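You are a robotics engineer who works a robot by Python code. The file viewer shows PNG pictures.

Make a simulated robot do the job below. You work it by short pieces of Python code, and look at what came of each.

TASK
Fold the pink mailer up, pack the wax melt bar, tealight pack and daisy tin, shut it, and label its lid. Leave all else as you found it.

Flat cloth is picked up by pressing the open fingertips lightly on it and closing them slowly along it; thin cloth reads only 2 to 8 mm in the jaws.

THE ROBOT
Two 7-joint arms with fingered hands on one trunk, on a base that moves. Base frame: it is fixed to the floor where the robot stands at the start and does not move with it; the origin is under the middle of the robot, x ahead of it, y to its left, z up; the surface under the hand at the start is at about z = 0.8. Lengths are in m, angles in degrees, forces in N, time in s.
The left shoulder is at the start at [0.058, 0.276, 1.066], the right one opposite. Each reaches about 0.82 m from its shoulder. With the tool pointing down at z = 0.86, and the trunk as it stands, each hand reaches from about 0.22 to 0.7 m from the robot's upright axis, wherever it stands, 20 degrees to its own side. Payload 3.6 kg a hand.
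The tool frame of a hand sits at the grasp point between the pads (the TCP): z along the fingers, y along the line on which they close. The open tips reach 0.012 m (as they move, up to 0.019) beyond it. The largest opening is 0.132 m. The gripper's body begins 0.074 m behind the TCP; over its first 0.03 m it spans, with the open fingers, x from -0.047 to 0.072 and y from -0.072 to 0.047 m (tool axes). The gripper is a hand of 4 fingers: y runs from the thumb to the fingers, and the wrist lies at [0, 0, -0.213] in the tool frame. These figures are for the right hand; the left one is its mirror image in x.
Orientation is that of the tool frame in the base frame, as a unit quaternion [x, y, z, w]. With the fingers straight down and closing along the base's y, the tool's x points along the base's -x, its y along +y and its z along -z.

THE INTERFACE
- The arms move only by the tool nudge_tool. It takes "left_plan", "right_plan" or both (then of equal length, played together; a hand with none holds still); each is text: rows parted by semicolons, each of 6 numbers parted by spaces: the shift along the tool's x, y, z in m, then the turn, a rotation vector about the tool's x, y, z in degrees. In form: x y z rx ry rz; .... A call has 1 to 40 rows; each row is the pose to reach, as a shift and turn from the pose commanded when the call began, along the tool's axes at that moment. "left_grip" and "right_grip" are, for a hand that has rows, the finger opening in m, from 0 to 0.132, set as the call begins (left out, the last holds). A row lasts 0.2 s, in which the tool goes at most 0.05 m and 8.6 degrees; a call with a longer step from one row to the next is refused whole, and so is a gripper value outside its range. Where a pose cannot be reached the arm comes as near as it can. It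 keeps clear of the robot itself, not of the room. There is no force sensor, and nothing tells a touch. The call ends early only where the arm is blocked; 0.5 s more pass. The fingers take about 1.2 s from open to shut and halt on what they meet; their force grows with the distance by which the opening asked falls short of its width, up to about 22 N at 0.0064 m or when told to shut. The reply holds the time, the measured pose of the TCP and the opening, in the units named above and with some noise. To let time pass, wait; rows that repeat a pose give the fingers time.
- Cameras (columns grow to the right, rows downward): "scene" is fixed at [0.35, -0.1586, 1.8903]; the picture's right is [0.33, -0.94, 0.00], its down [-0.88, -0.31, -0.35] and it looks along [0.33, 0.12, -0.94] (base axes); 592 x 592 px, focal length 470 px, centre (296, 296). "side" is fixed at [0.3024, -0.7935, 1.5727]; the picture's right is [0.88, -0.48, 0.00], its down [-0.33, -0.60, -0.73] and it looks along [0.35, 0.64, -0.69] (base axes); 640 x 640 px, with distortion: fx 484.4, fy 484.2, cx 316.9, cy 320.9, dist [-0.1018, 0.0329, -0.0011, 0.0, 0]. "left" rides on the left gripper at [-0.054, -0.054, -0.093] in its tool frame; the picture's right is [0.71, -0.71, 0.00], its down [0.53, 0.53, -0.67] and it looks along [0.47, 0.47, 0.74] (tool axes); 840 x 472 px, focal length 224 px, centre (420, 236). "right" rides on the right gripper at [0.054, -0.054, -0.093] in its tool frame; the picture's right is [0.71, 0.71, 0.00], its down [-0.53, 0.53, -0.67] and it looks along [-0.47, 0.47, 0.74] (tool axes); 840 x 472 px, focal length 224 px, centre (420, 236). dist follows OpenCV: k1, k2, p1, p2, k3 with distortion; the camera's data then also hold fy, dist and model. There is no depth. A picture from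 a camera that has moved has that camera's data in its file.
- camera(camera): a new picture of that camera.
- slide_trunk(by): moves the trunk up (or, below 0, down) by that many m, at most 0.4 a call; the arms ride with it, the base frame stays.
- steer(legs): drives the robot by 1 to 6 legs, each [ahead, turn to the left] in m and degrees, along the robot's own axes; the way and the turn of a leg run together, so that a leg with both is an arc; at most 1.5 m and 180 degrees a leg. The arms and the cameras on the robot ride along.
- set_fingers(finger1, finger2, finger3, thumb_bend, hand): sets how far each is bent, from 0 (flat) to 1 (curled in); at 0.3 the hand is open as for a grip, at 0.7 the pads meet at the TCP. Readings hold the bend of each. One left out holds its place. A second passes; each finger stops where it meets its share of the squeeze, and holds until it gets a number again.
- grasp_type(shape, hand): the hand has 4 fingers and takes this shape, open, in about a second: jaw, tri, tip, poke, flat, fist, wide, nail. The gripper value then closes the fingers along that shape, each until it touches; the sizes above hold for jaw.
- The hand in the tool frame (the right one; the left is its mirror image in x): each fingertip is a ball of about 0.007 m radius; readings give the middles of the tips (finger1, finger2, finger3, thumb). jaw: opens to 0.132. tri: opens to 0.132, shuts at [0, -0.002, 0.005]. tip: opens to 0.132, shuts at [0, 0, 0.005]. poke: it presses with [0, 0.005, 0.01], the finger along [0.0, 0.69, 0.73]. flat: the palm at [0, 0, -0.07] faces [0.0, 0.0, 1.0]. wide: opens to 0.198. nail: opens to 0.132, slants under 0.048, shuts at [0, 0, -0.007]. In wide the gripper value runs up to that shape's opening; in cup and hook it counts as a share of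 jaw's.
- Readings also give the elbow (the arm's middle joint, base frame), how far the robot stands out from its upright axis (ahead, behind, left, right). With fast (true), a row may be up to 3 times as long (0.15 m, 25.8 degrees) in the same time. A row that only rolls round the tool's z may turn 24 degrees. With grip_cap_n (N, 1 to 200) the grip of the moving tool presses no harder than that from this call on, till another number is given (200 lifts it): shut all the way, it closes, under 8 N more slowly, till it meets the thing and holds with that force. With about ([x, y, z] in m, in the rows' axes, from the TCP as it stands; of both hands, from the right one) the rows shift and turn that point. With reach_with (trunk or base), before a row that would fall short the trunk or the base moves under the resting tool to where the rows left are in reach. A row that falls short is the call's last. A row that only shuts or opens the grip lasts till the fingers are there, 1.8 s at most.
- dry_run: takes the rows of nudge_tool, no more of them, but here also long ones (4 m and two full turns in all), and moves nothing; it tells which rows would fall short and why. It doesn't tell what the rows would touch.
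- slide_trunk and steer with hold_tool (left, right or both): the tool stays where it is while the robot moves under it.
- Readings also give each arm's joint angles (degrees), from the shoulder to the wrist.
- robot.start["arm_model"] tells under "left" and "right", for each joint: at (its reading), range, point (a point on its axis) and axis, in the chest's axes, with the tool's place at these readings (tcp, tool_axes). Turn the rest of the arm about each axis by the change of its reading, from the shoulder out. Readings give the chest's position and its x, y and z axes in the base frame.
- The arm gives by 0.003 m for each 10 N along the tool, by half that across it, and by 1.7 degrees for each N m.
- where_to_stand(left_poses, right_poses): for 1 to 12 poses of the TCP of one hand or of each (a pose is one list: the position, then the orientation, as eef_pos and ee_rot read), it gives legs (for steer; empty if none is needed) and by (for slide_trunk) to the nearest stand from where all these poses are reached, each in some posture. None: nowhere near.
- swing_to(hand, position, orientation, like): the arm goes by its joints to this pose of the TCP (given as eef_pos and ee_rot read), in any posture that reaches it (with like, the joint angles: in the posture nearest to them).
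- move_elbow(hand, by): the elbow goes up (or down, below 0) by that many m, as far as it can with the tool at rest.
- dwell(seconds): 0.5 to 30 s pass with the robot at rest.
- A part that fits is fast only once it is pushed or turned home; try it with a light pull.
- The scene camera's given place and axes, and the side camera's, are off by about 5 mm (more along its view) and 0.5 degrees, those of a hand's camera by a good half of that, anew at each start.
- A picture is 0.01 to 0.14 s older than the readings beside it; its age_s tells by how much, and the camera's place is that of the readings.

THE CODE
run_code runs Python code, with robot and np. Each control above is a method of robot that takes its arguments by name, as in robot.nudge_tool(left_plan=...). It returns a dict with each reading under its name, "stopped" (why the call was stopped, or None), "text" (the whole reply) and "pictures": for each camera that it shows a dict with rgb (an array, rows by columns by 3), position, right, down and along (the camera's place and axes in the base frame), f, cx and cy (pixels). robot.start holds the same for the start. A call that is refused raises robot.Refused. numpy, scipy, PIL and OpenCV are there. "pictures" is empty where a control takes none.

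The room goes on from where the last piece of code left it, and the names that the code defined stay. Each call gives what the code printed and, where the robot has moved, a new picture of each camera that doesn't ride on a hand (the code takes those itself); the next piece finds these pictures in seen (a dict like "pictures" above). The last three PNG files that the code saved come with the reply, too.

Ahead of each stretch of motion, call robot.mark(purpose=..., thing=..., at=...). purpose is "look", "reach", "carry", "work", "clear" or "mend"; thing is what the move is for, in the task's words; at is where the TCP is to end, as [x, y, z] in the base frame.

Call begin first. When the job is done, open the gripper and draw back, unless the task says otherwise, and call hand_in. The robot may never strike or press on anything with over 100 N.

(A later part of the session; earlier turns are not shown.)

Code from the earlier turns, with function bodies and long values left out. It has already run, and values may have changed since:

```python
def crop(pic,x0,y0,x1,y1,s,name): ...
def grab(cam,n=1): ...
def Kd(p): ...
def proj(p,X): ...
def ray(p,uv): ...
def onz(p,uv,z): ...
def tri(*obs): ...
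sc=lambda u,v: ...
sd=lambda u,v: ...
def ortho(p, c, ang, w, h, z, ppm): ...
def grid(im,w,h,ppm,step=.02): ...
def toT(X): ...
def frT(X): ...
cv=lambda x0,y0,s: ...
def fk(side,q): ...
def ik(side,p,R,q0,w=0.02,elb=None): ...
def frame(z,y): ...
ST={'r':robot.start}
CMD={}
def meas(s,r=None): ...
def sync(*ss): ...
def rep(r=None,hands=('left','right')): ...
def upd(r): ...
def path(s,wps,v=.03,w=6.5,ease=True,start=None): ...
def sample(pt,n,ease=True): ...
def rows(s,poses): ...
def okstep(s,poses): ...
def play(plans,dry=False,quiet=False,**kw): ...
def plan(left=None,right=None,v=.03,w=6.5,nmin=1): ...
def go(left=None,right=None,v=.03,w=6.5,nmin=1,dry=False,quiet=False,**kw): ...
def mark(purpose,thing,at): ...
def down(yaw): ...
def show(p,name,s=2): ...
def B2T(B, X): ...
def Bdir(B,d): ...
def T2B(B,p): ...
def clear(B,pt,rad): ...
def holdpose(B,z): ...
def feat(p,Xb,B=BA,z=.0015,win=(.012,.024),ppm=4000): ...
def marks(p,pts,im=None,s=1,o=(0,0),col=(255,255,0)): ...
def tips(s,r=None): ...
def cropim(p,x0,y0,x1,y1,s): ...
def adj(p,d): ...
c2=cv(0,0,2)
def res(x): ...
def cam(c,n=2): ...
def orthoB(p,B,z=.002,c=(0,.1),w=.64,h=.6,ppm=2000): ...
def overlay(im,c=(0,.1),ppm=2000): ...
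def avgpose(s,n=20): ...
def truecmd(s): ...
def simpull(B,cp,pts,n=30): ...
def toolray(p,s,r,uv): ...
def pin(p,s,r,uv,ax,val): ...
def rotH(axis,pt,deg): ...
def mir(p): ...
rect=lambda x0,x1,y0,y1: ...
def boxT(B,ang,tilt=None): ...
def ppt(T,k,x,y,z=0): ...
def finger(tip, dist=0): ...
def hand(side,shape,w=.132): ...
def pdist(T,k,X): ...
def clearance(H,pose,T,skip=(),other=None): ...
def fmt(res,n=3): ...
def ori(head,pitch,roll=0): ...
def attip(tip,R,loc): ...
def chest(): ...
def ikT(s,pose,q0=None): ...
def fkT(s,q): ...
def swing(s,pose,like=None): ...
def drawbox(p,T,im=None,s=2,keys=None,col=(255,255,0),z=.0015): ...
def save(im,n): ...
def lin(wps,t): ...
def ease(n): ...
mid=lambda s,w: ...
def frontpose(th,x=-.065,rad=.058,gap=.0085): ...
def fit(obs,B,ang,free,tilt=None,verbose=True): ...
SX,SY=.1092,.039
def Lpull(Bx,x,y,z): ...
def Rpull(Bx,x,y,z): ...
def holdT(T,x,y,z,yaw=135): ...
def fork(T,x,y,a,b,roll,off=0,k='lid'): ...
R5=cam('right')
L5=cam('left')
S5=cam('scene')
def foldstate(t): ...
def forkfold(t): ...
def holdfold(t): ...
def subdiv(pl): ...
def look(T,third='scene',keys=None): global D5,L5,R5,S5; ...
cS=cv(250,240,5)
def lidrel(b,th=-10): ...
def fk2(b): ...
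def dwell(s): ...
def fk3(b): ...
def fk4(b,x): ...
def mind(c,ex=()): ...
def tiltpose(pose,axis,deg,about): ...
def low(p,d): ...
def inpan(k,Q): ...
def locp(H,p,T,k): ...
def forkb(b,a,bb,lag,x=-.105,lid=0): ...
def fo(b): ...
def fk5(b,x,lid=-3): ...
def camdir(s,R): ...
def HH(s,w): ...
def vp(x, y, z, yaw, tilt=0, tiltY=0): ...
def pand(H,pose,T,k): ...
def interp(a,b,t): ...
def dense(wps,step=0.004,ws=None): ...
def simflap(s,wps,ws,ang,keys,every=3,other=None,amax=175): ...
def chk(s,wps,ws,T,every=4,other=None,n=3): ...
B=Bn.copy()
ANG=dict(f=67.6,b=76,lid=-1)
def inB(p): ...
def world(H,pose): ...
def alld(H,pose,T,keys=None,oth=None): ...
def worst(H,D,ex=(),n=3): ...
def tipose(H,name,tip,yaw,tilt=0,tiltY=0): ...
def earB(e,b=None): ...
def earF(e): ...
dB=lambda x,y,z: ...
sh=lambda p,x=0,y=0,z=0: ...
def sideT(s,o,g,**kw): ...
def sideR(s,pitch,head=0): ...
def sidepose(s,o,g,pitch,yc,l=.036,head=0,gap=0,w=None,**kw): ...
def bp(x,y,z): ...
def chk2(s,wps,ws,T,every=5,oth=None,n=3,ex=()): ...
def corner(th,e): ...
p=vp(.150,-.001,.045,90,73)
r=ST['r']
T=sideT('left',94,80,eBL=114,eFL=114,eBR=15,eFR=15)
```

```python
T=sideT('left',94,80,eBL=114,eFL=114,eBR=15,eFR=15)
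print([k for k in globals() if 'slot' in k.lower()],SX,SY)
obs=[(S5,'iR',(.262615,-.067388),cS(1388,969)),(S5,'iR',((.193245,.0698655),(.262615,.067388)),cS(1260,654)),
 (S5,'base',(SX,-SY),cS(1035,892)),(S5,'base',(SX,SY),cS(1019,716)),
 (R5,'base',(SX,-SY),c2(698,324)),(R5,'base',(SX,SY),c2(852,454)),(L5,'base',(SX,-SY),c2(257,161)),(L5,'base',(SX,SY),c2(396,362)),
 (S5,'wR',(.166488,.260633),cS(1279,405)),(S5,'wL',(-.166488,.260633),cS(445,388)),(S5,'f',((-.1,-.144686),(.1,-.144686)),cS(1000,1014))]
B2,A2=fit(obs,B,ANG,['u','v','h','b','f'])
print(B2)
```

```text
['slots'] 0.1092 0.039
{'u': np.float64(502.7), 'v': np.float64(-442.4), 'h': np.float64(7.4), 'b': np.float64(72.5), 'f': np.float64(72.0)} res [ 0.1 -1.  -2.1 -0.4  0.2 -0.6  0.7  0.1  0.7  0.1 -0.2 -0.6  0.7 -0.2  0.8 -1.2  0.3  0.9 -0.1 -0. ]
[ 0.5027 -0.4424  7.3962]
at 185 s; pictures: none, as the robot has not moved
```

```python
B=B2.copy(); ANG.update(b=72.5,f=72.0)
print(inB(CMD['left'][0]),inB(CMD['right'][0]))
pL=sh(CMD['left'],0,0,-.003); pR=vp(.151,0,.046,90,73)
mark('work','front and back walls of the mailer',vp(.116,0,.046,90,73)[0])
go(left=[pL],right=[pR],nmin=2)
r=upd(robot.set_fingers(finger2=0.215,thumb_bend=0.22,hand='right'))
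print(r['right_bend'],r['right_fingertips'])
print([inB(t).round(3) for t in tips('right')])
T=sideT('left',94,80,eBL=114,eFL=114,eBR=25,eFR=25)
look(T)
```

```text
[-0.0999  0.0043  0.09  ] [0.1521 0.0061 0.045 ]
TEXT ["left joints allow a turn about the tool's z of: [240.0, -140.0]", "right joints allow a turn about the tool's z of: [210.0, -150.0]"]
left p [ 0.4956 -0.3452  0.8922] err mm [ 1.6 -2.5  5.2] rot err [-0.9 -0.2 -0. ] w 0.0998 q [46.7, 13.3, -70.1, 104.8, 48.2, -99.1, 50.4] elbow [ 0.454 -0.056  1.074]
right p [ 0.5229 -0.5928  0.8439] err mm [ 0.8 -0.7 -2.1] rot err [ 0.2 -0.1  0.4] w 0.0799 q [2.2, 42.3, -25.8, 78.7, 120.3, -75.8, -21.0] elbow [ 0.303 -0.845  1.041]
[0.64, 0.14, 0.64, 0.15] [[0.018, 0.0006, 0.0047], [-0.0007, 0.0891, -0.0041], [-0.0161, 0.0001, 0.0045], [-0.0002, -0.1027, -0.0159]]
[array([0.142, 0.001, 0.06 ]), array([0.156, 0.09 , 0.044]), array([0.152, 0.001, 0.027]), array([ 0.167, -0.102,  0.048])]
at 187 s; pictures: scene, side, a.png, b.png, c.png
```

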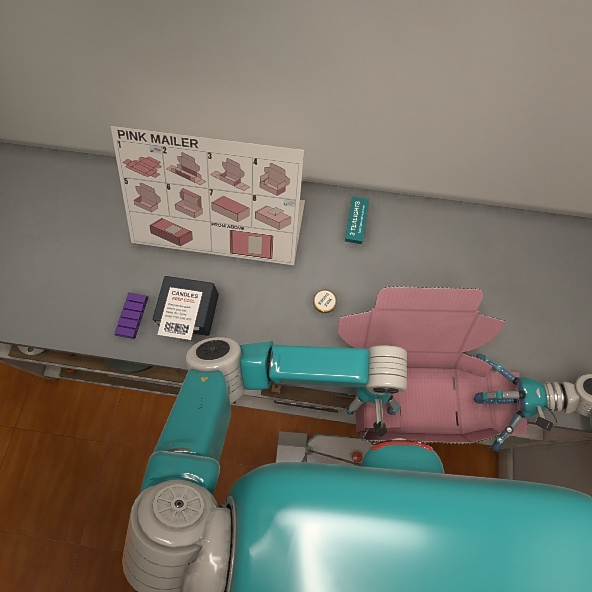

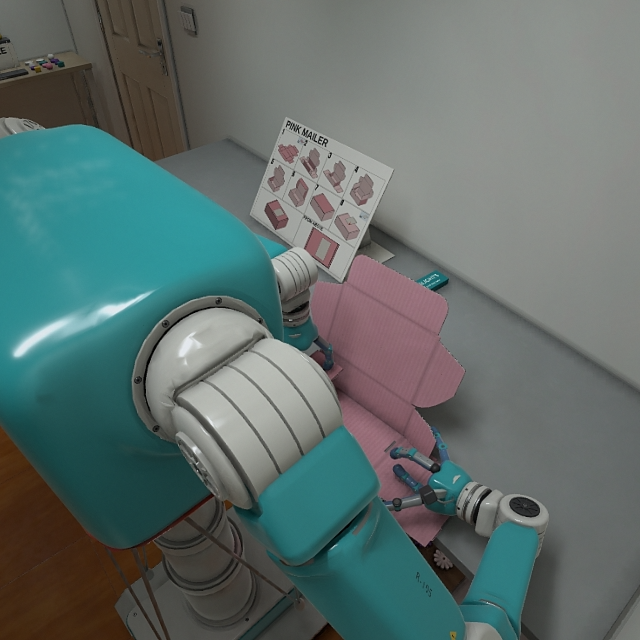

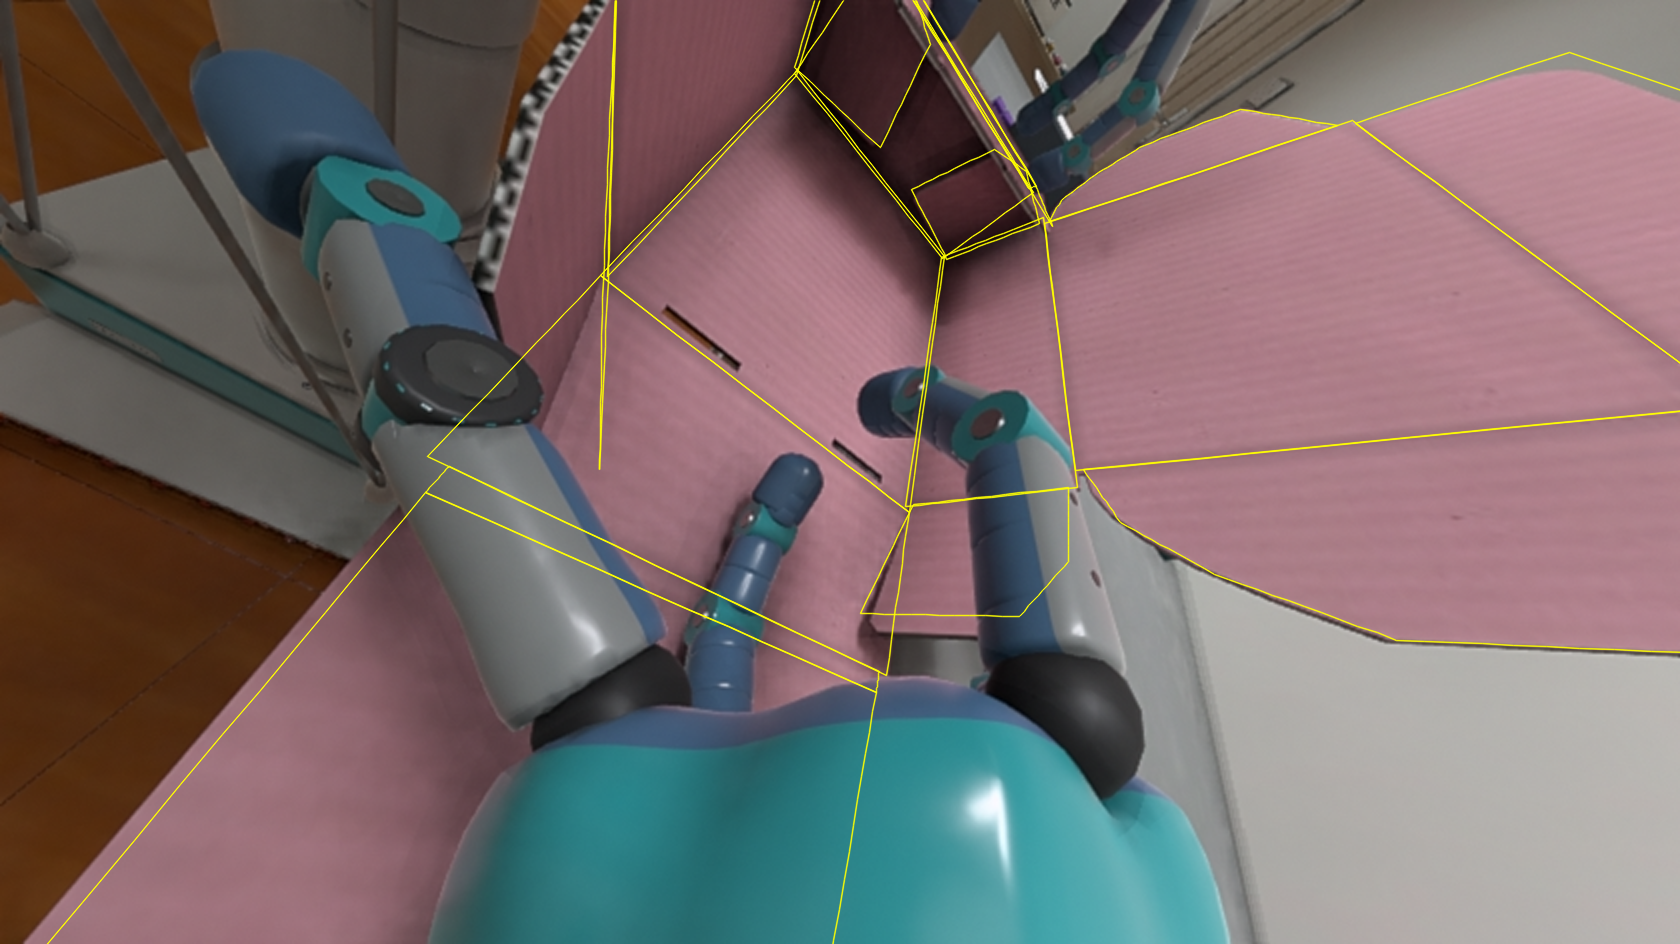

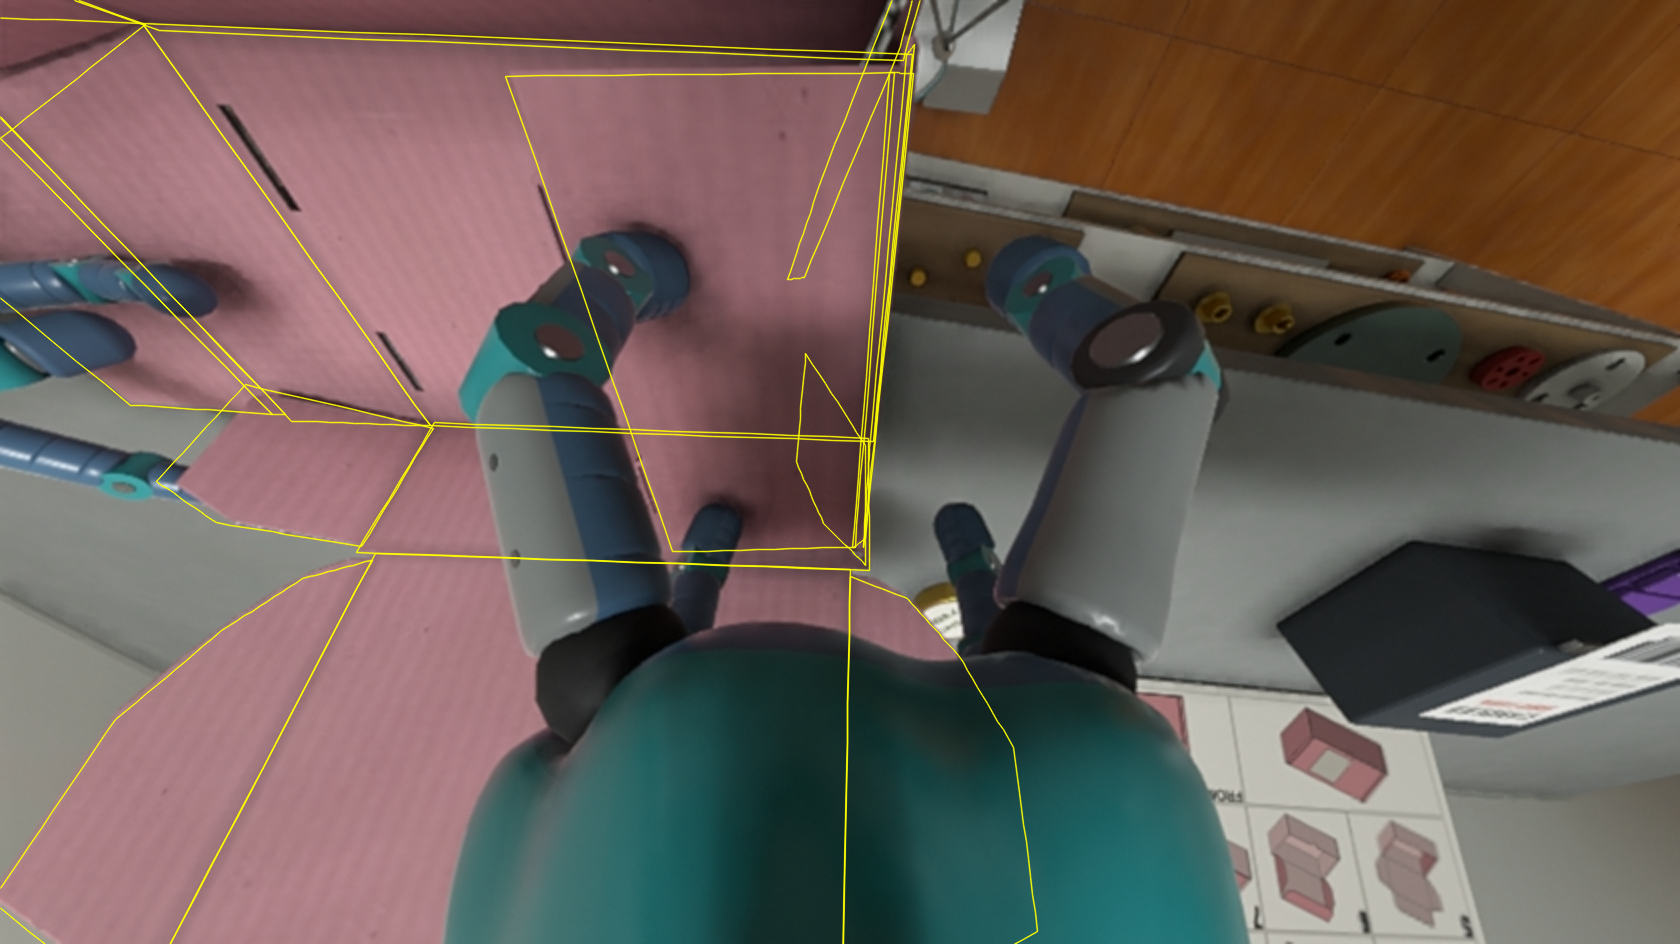

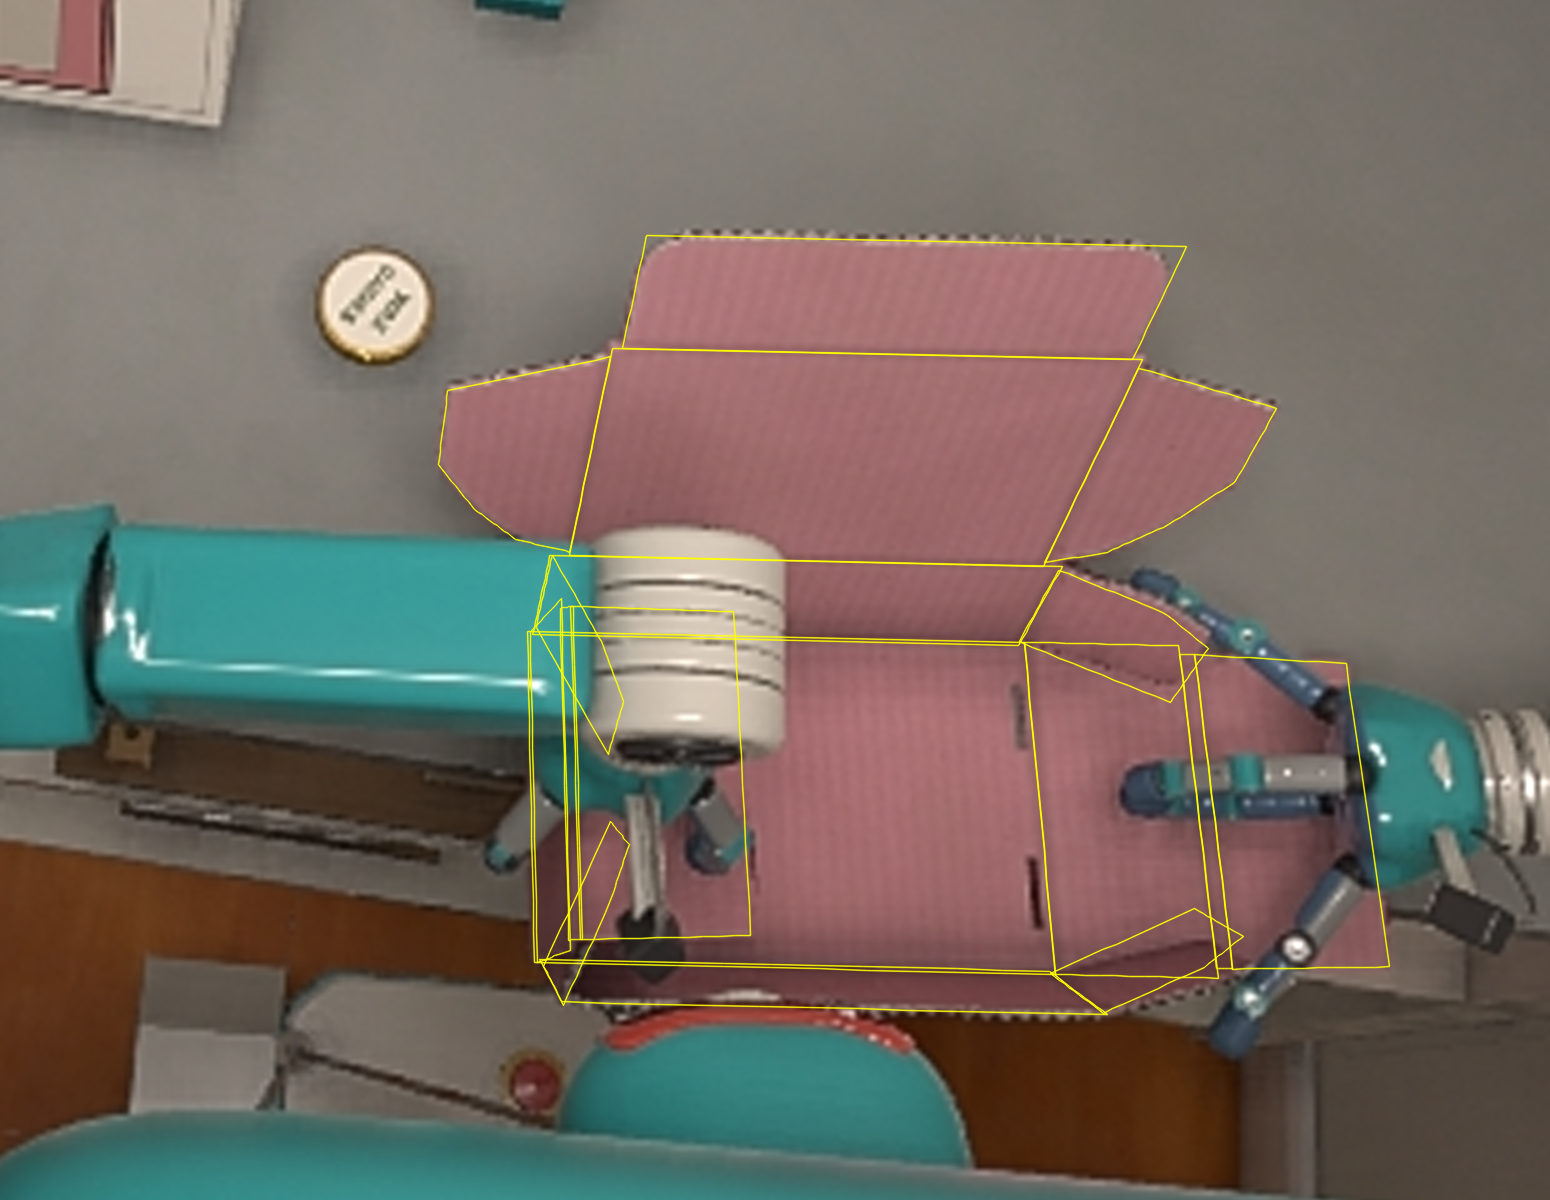

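```python
r=upd(robot.dwell(seconds=1.5))
print(r['right_bend'],r['right_fingertips'])
print([inB(t).round(3) for t in tips('right')])
look(T)
```

```text
[0.64, 0.14, 0.64, 0.15] [[0.018, 0.0006, 0.0047], [-0.0007, 0.0891, -0.0041], [-0.0161, 0.0001, 0.0045], [-0.0002, -0.1027, -0.0159]]
[array([0.142, 0.001, 0.06 ]), array([0.156, 0.09 , 0.044]), array([0.152, 0.001, 0.027]), array([ 0.167, -0.102,  0.048])]
at 189 s; pictures: scene, side, a.png, b.png, c.png
```

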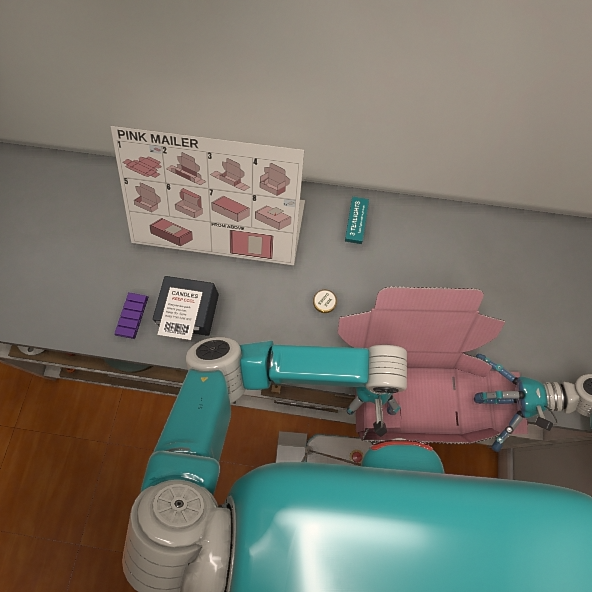

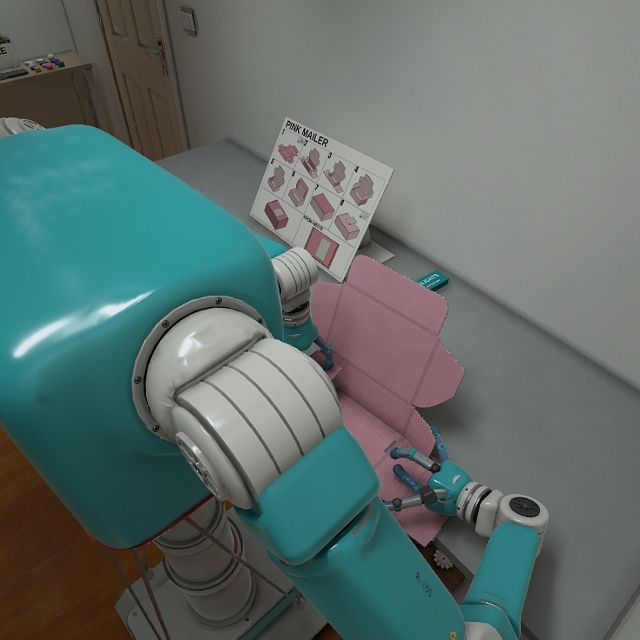

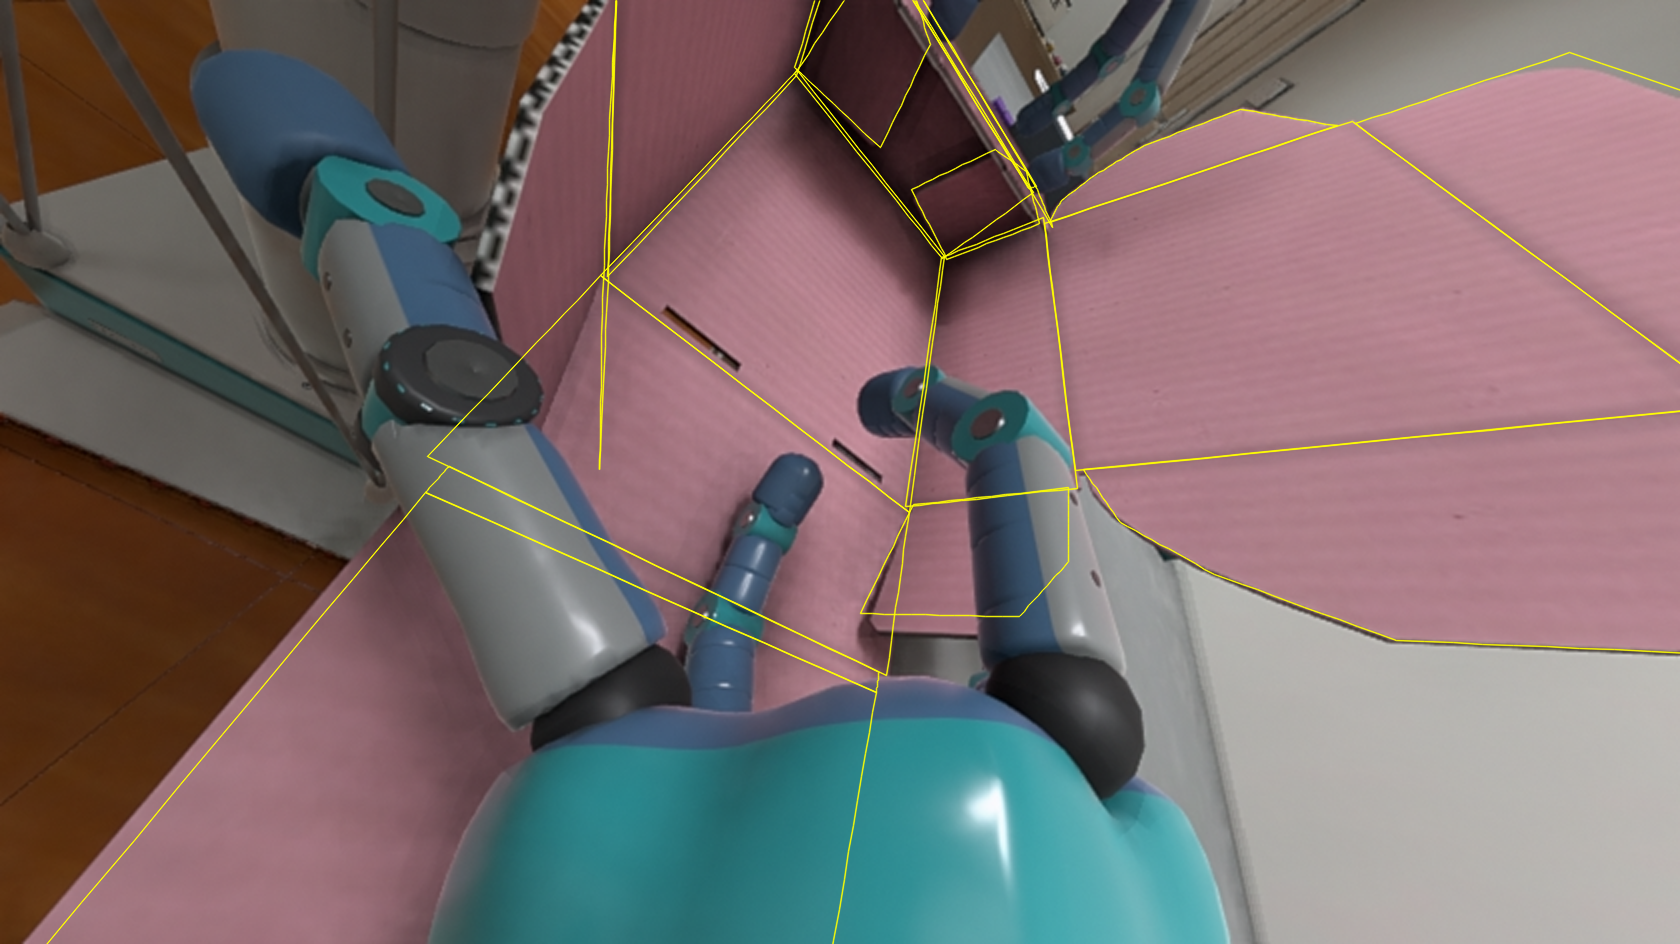

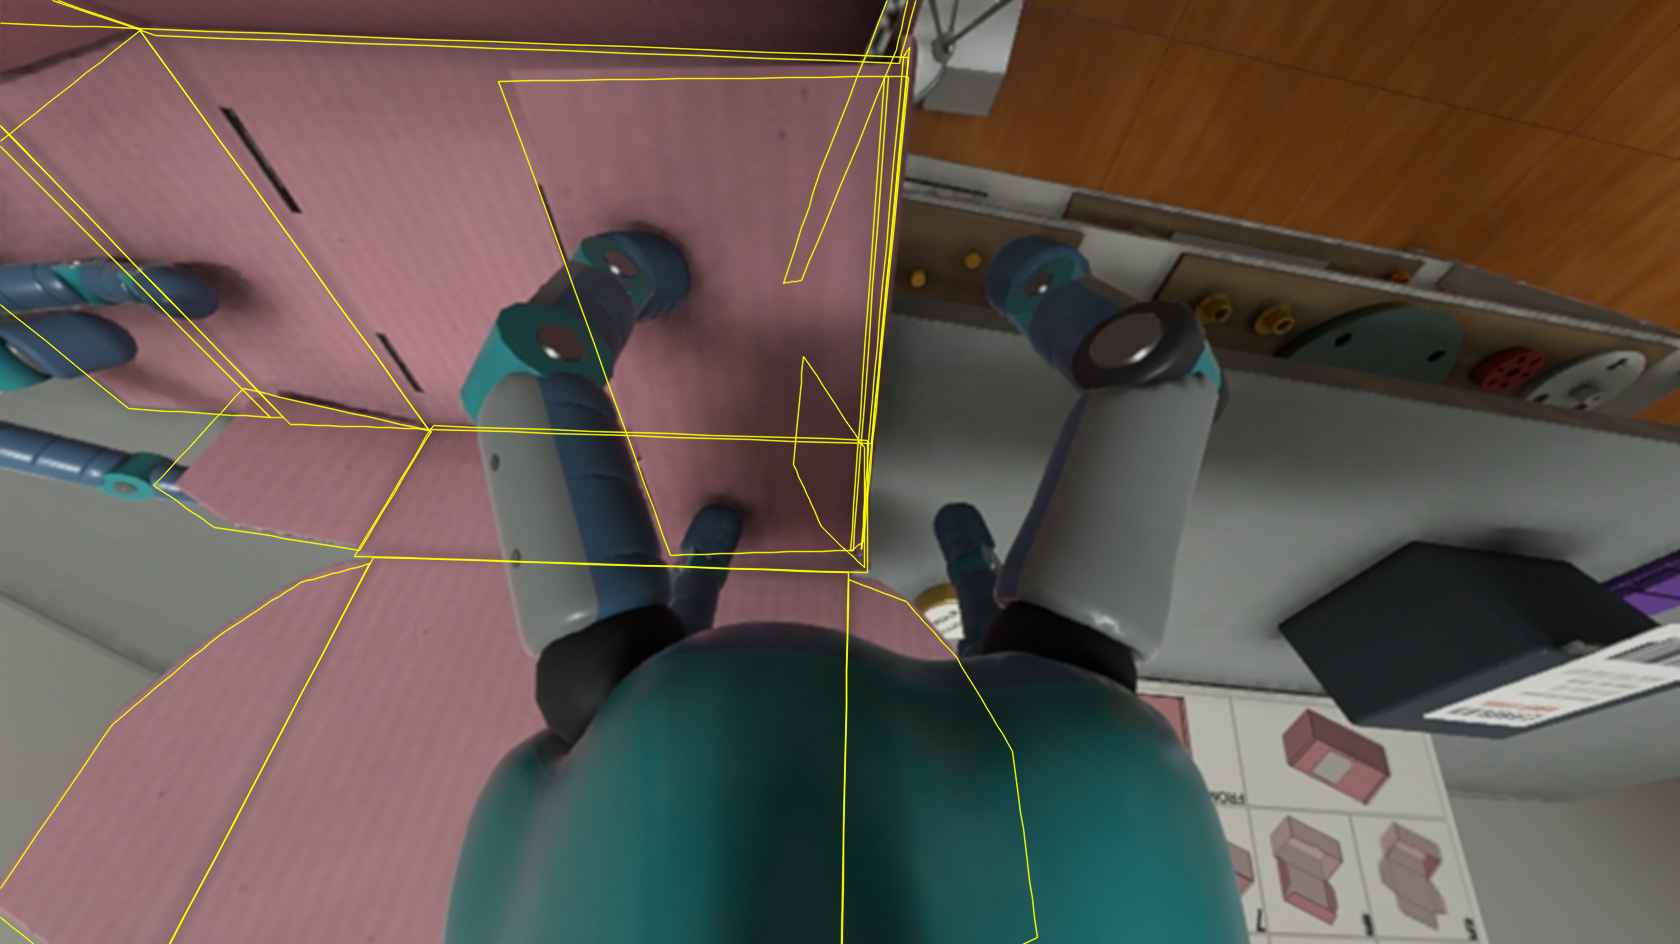

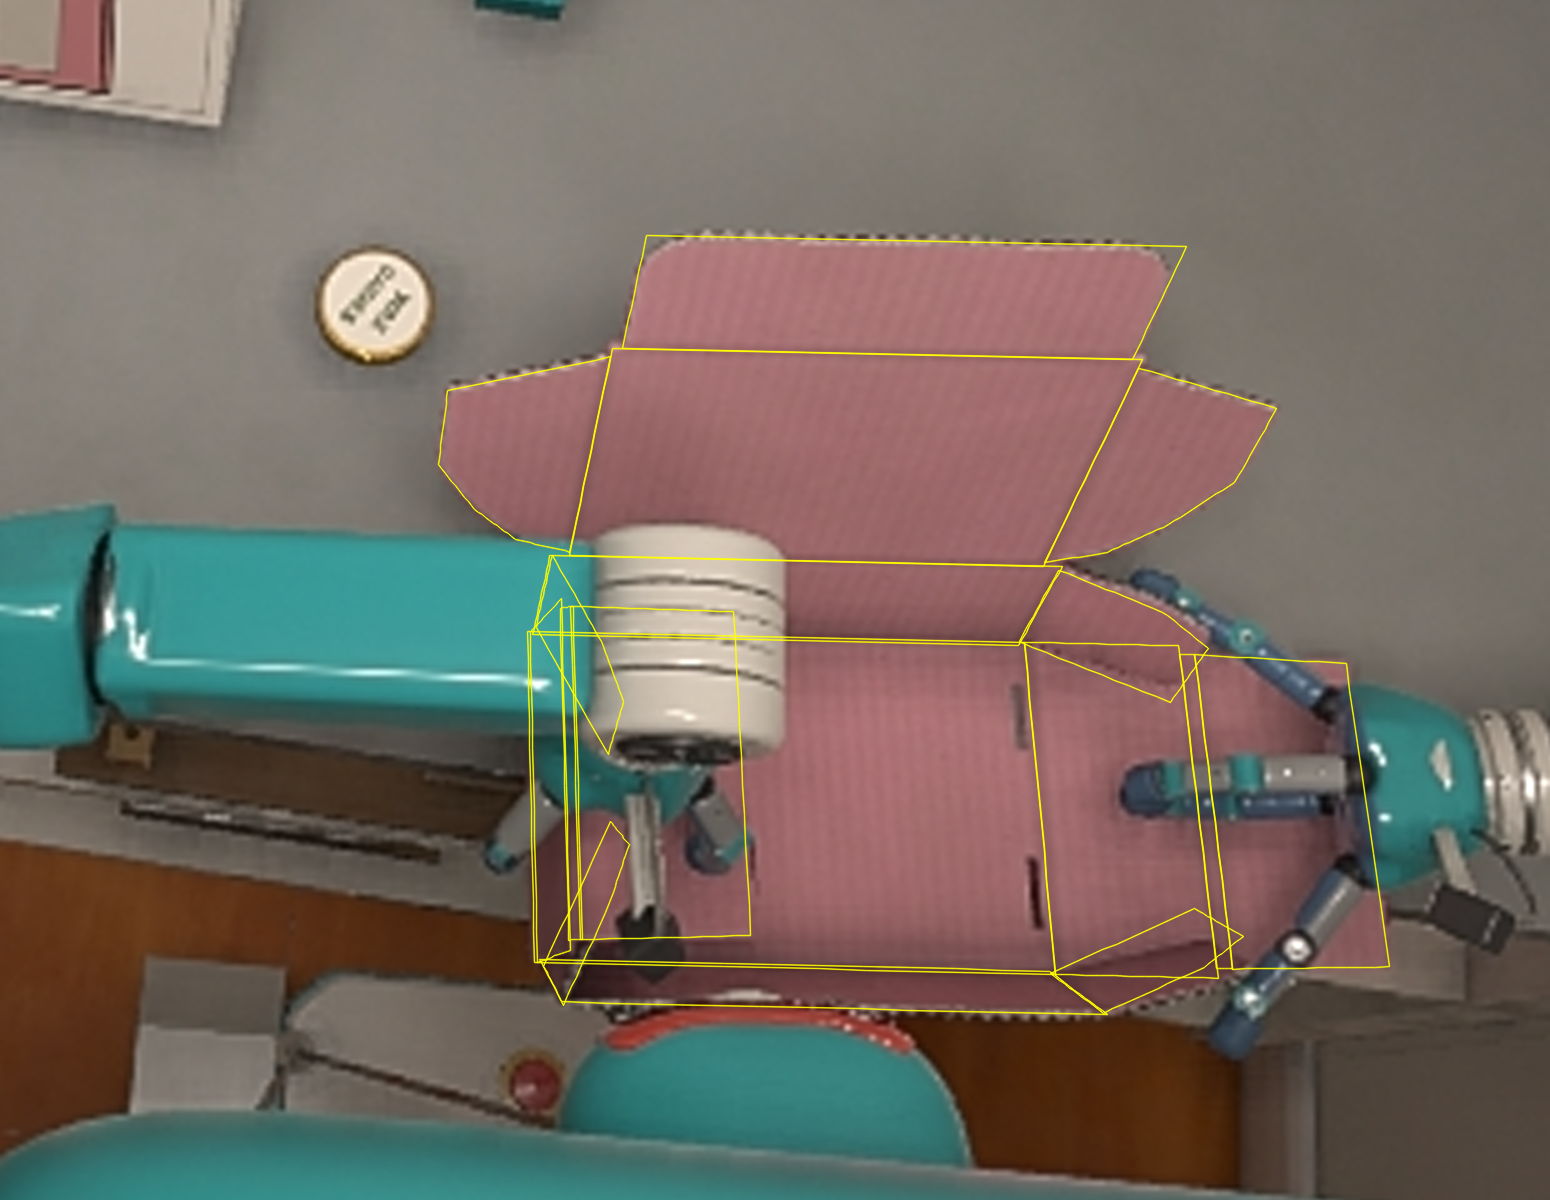

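```python
r=upd(robot.set_fingers(thumb_bend=0.28,hand='right'))
print(r['text'])
print([inB(t).round(3) for t in tips('right')])
look(T)
```

```text
clock: 190.0
left_eef_pos: [0.5502, -0.2492, 0.8921]
left_ee_rot: [0.845, 0.535, -0.002, 0.008]
left_gripper_width: 0.1002
left_shape: jaw
left_bend: [0.4, 0.4, 0.4, 0.4]
left_fingertips: [[-0.0568, 0.0002, 0.0048], [0.0002, 0.0573, 0.0057], [0.0564, 0.0004, 0.0048], [-0.0008, -0.0557, 0.0055]]
left_joint angles: [46.7, 13.3, -70.0, 104.8, 48.4, -99.1, 50.2]
left_elbow: [0.4557, 0.0258, 1.0785]
right_eef_pos: [0.6221, -0.4878, 0.8438]
right_ee_rot: [0.472, 0.65, 0.35, -0.482]
right_gripper_width: 0.0747
right_shape: fingers
right_bend: [0.64, 0.19, 0.64, 0.32]
right_fingertips: [[0.018, 0.0006, 0.0047], [-0.0002, 0.0837, -0.0008], [-0.0161, 0.0001, 0.0045], [-0.0005, -0.0885, -0.0031]]
right_joint angles: [2.2, 42.3, -25.8, 78.8, 120.3, -75.7, -20.9]
right_elbow: [0.4522, -0.776, 1.0409]
trunk travel left (down, up): [-0.556, 0.119]
robot x, y, heading: [0.2749, -0.3257, 14.5]
stands out: [0.391, 0.259, 0.362, 0.557]
chest position: [0.273, -0.3249, 1.2787]
chest axes: [[0.9684, 0.2496, -0.0037], [-0.2496, 0.9684, -0.0003], [0.0035, 0.0012, 1.0]]
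[array([0.142, 0.001, 0.06 ]), array([0.153, 0.084, 0.044]), array([0.152, 0.001, 0.027]), array([ 0.155, -0.088,  0.044])]
at 190 s; pictures: scene, side, a.png, b.png, c.png
```

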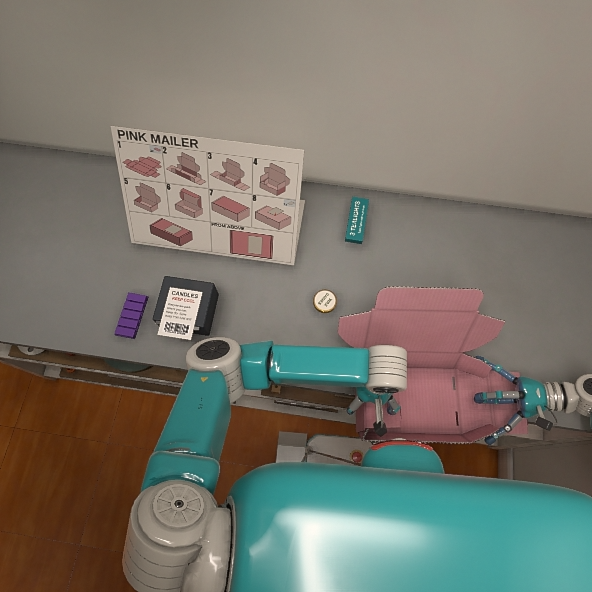

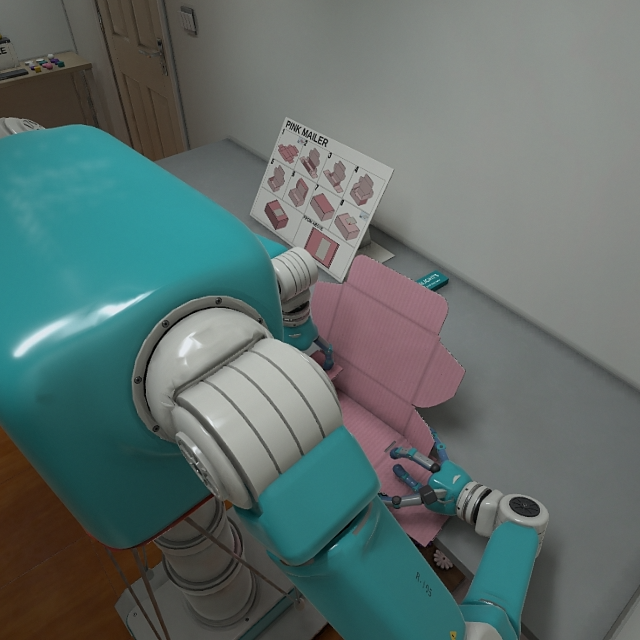

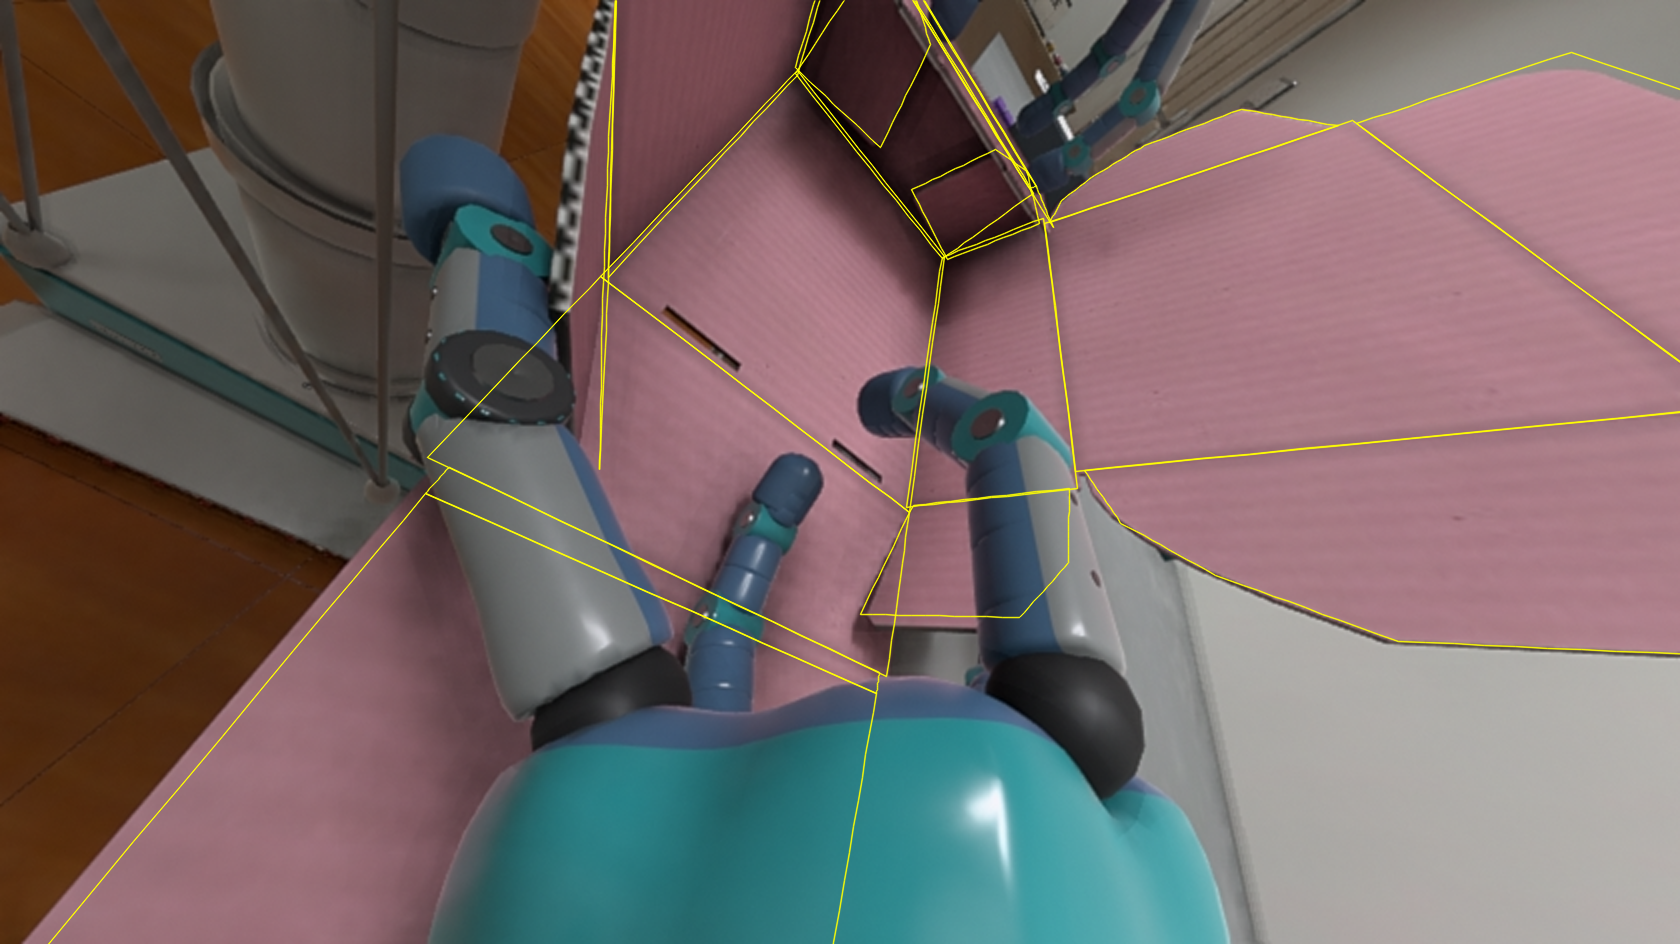

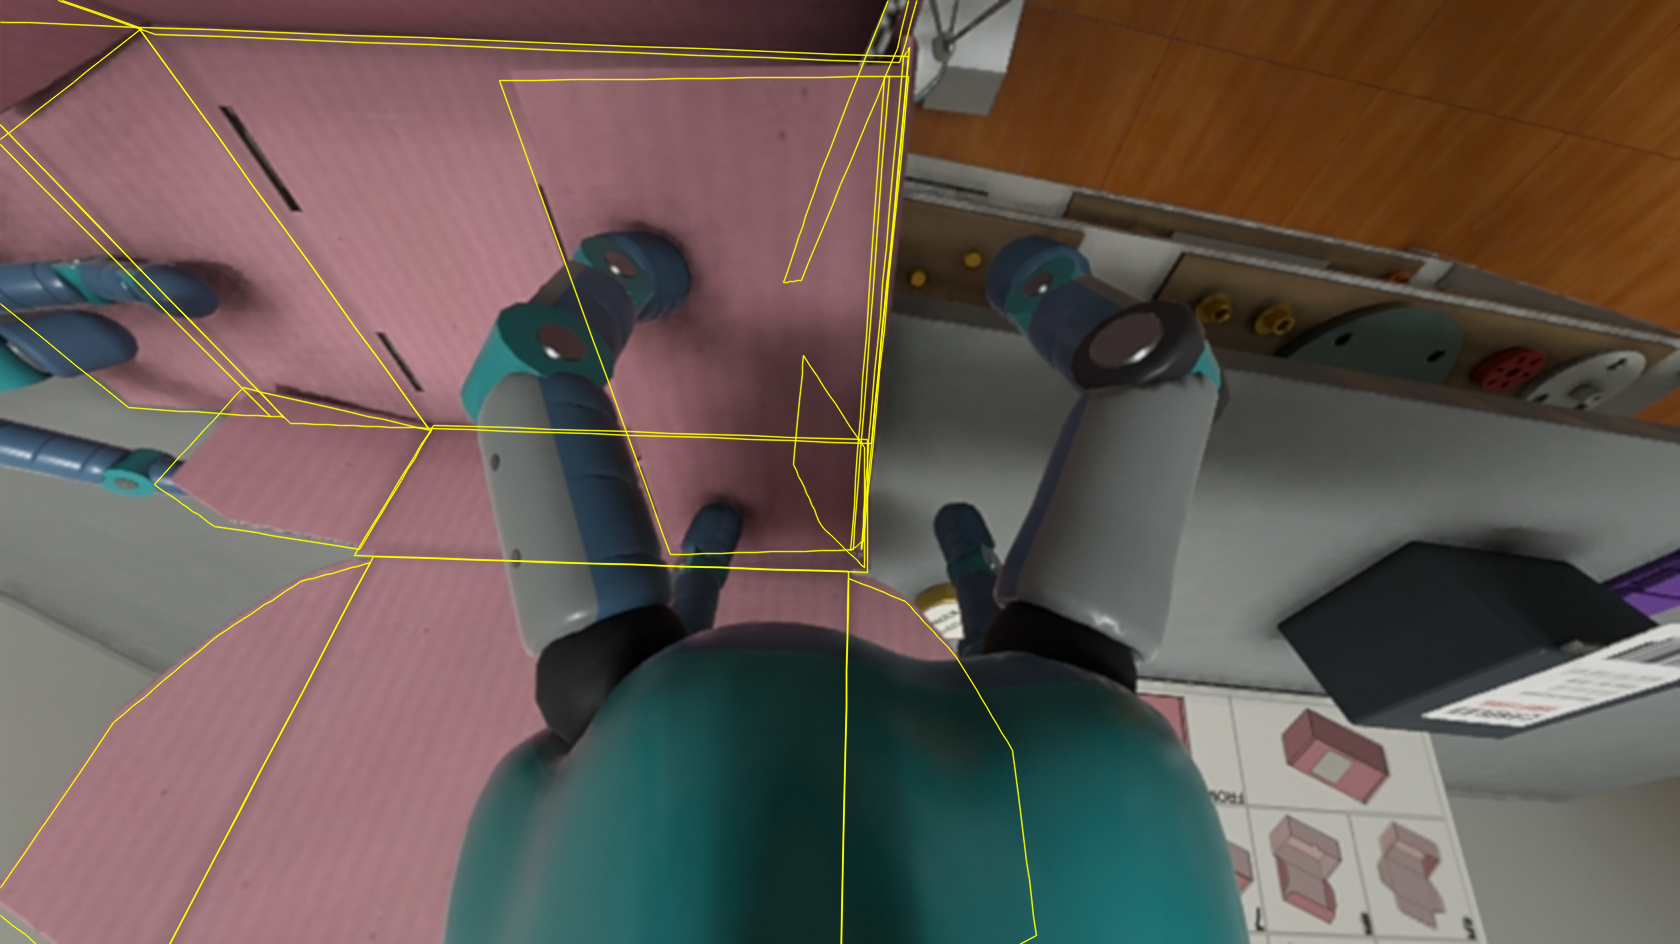

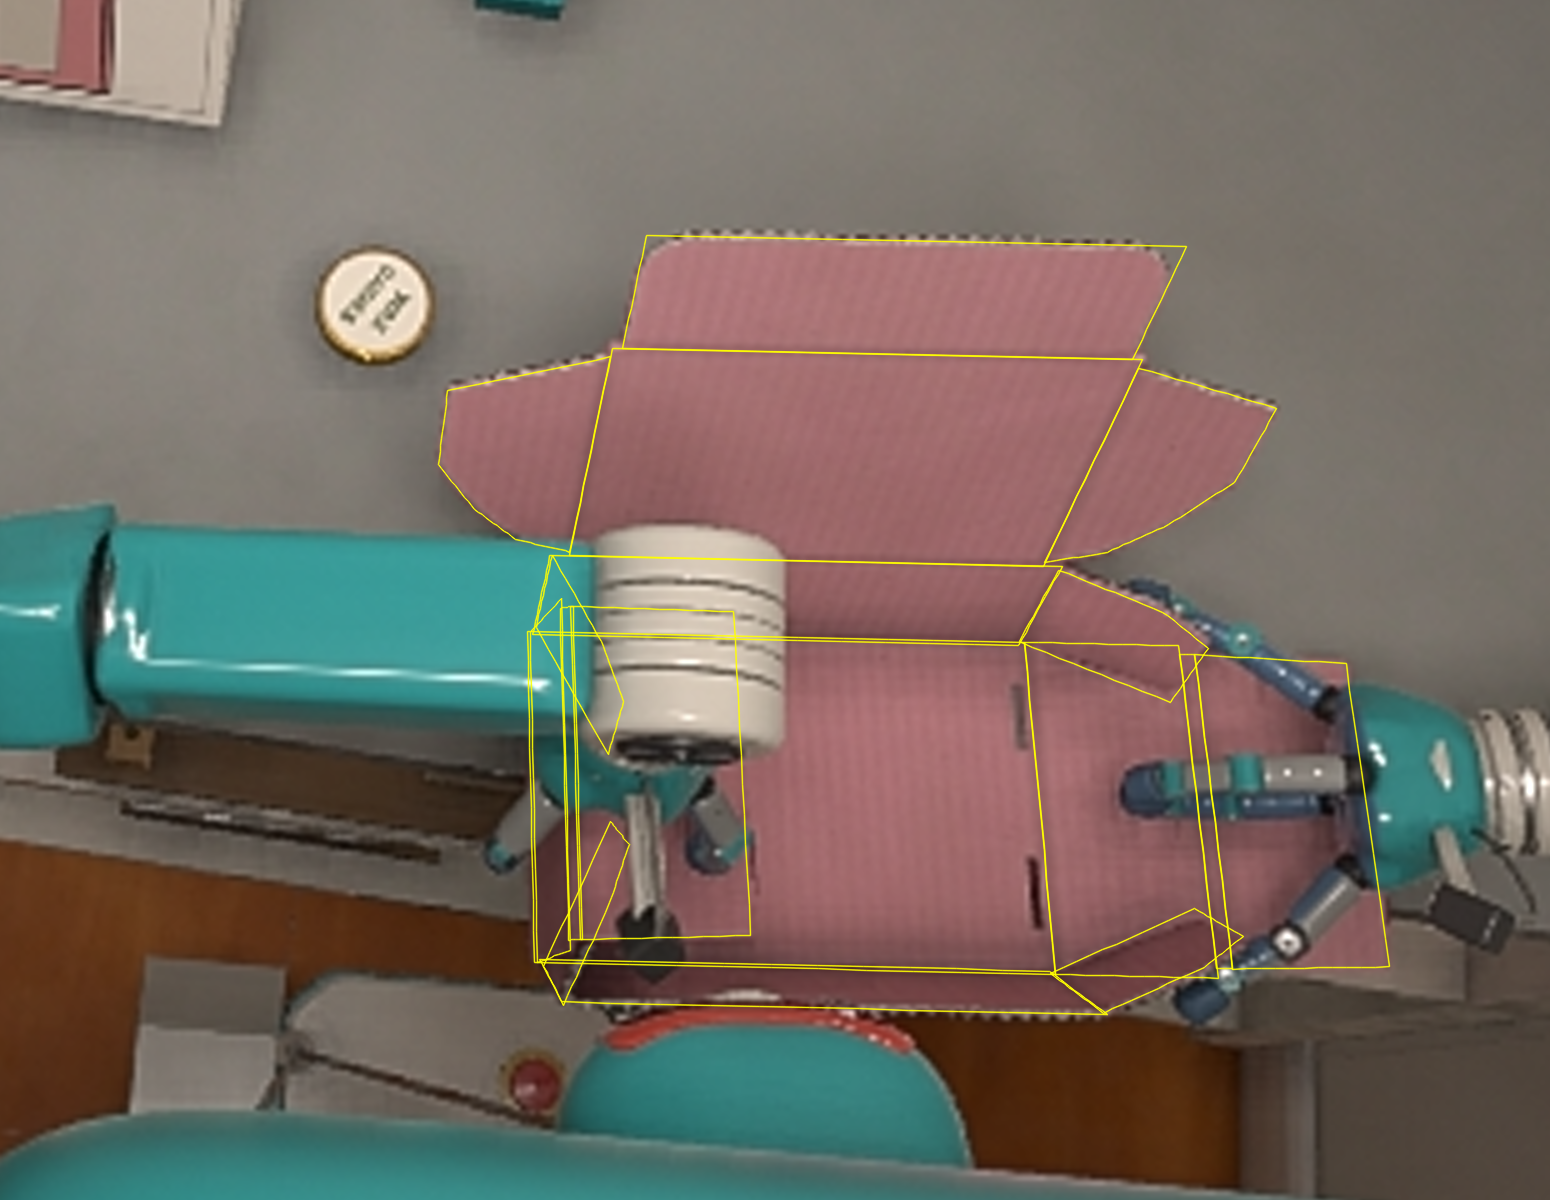

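```python
pR=vp(.125,.001,.047,90,73)
go(right=[pR],v=.009)
r=ST['r'];print(r['right_bend'],r['right_fingertips'],[inB(t).round(3) for t in tips('right')])
T=sideT('left',94,80,eBL=114,eFL=114,eBR=30,eFR=30,f=78,b=78)
look(T)
```

```text
TEXT ["right joints allow a turn about the tool's z of: [210.0, -160.0]"]
right p [ 0.5189 -0.5669  0.8464] err mm [-0.9 -0.6 -0.6] rot err [0.3 0.1 0.3] w 0.0747 q [1.8, 40.7, -26.9, 82.1, 118.3, -72.6, -18.3] elbow [ 0.296 -0.841  1.034]
[0.64, 0.18, 0.64, 0.32] [[0.018, 0.0006, 0.0047], [0.0006, 0.0851, -0.0021], [-0.0161, 0.0001, 0.0045], [-0.0005, -0.0885, -0.0031]] [array([0.116, 0.001, 0.062]), array([0.127, 0.085, 0.047]), array([0.126, 0.   , 0.03 ]), array([ 0.129, -0.088,  0.047])]
at 191 s; pictures: scene, side, a.png, b.png, c.png
```

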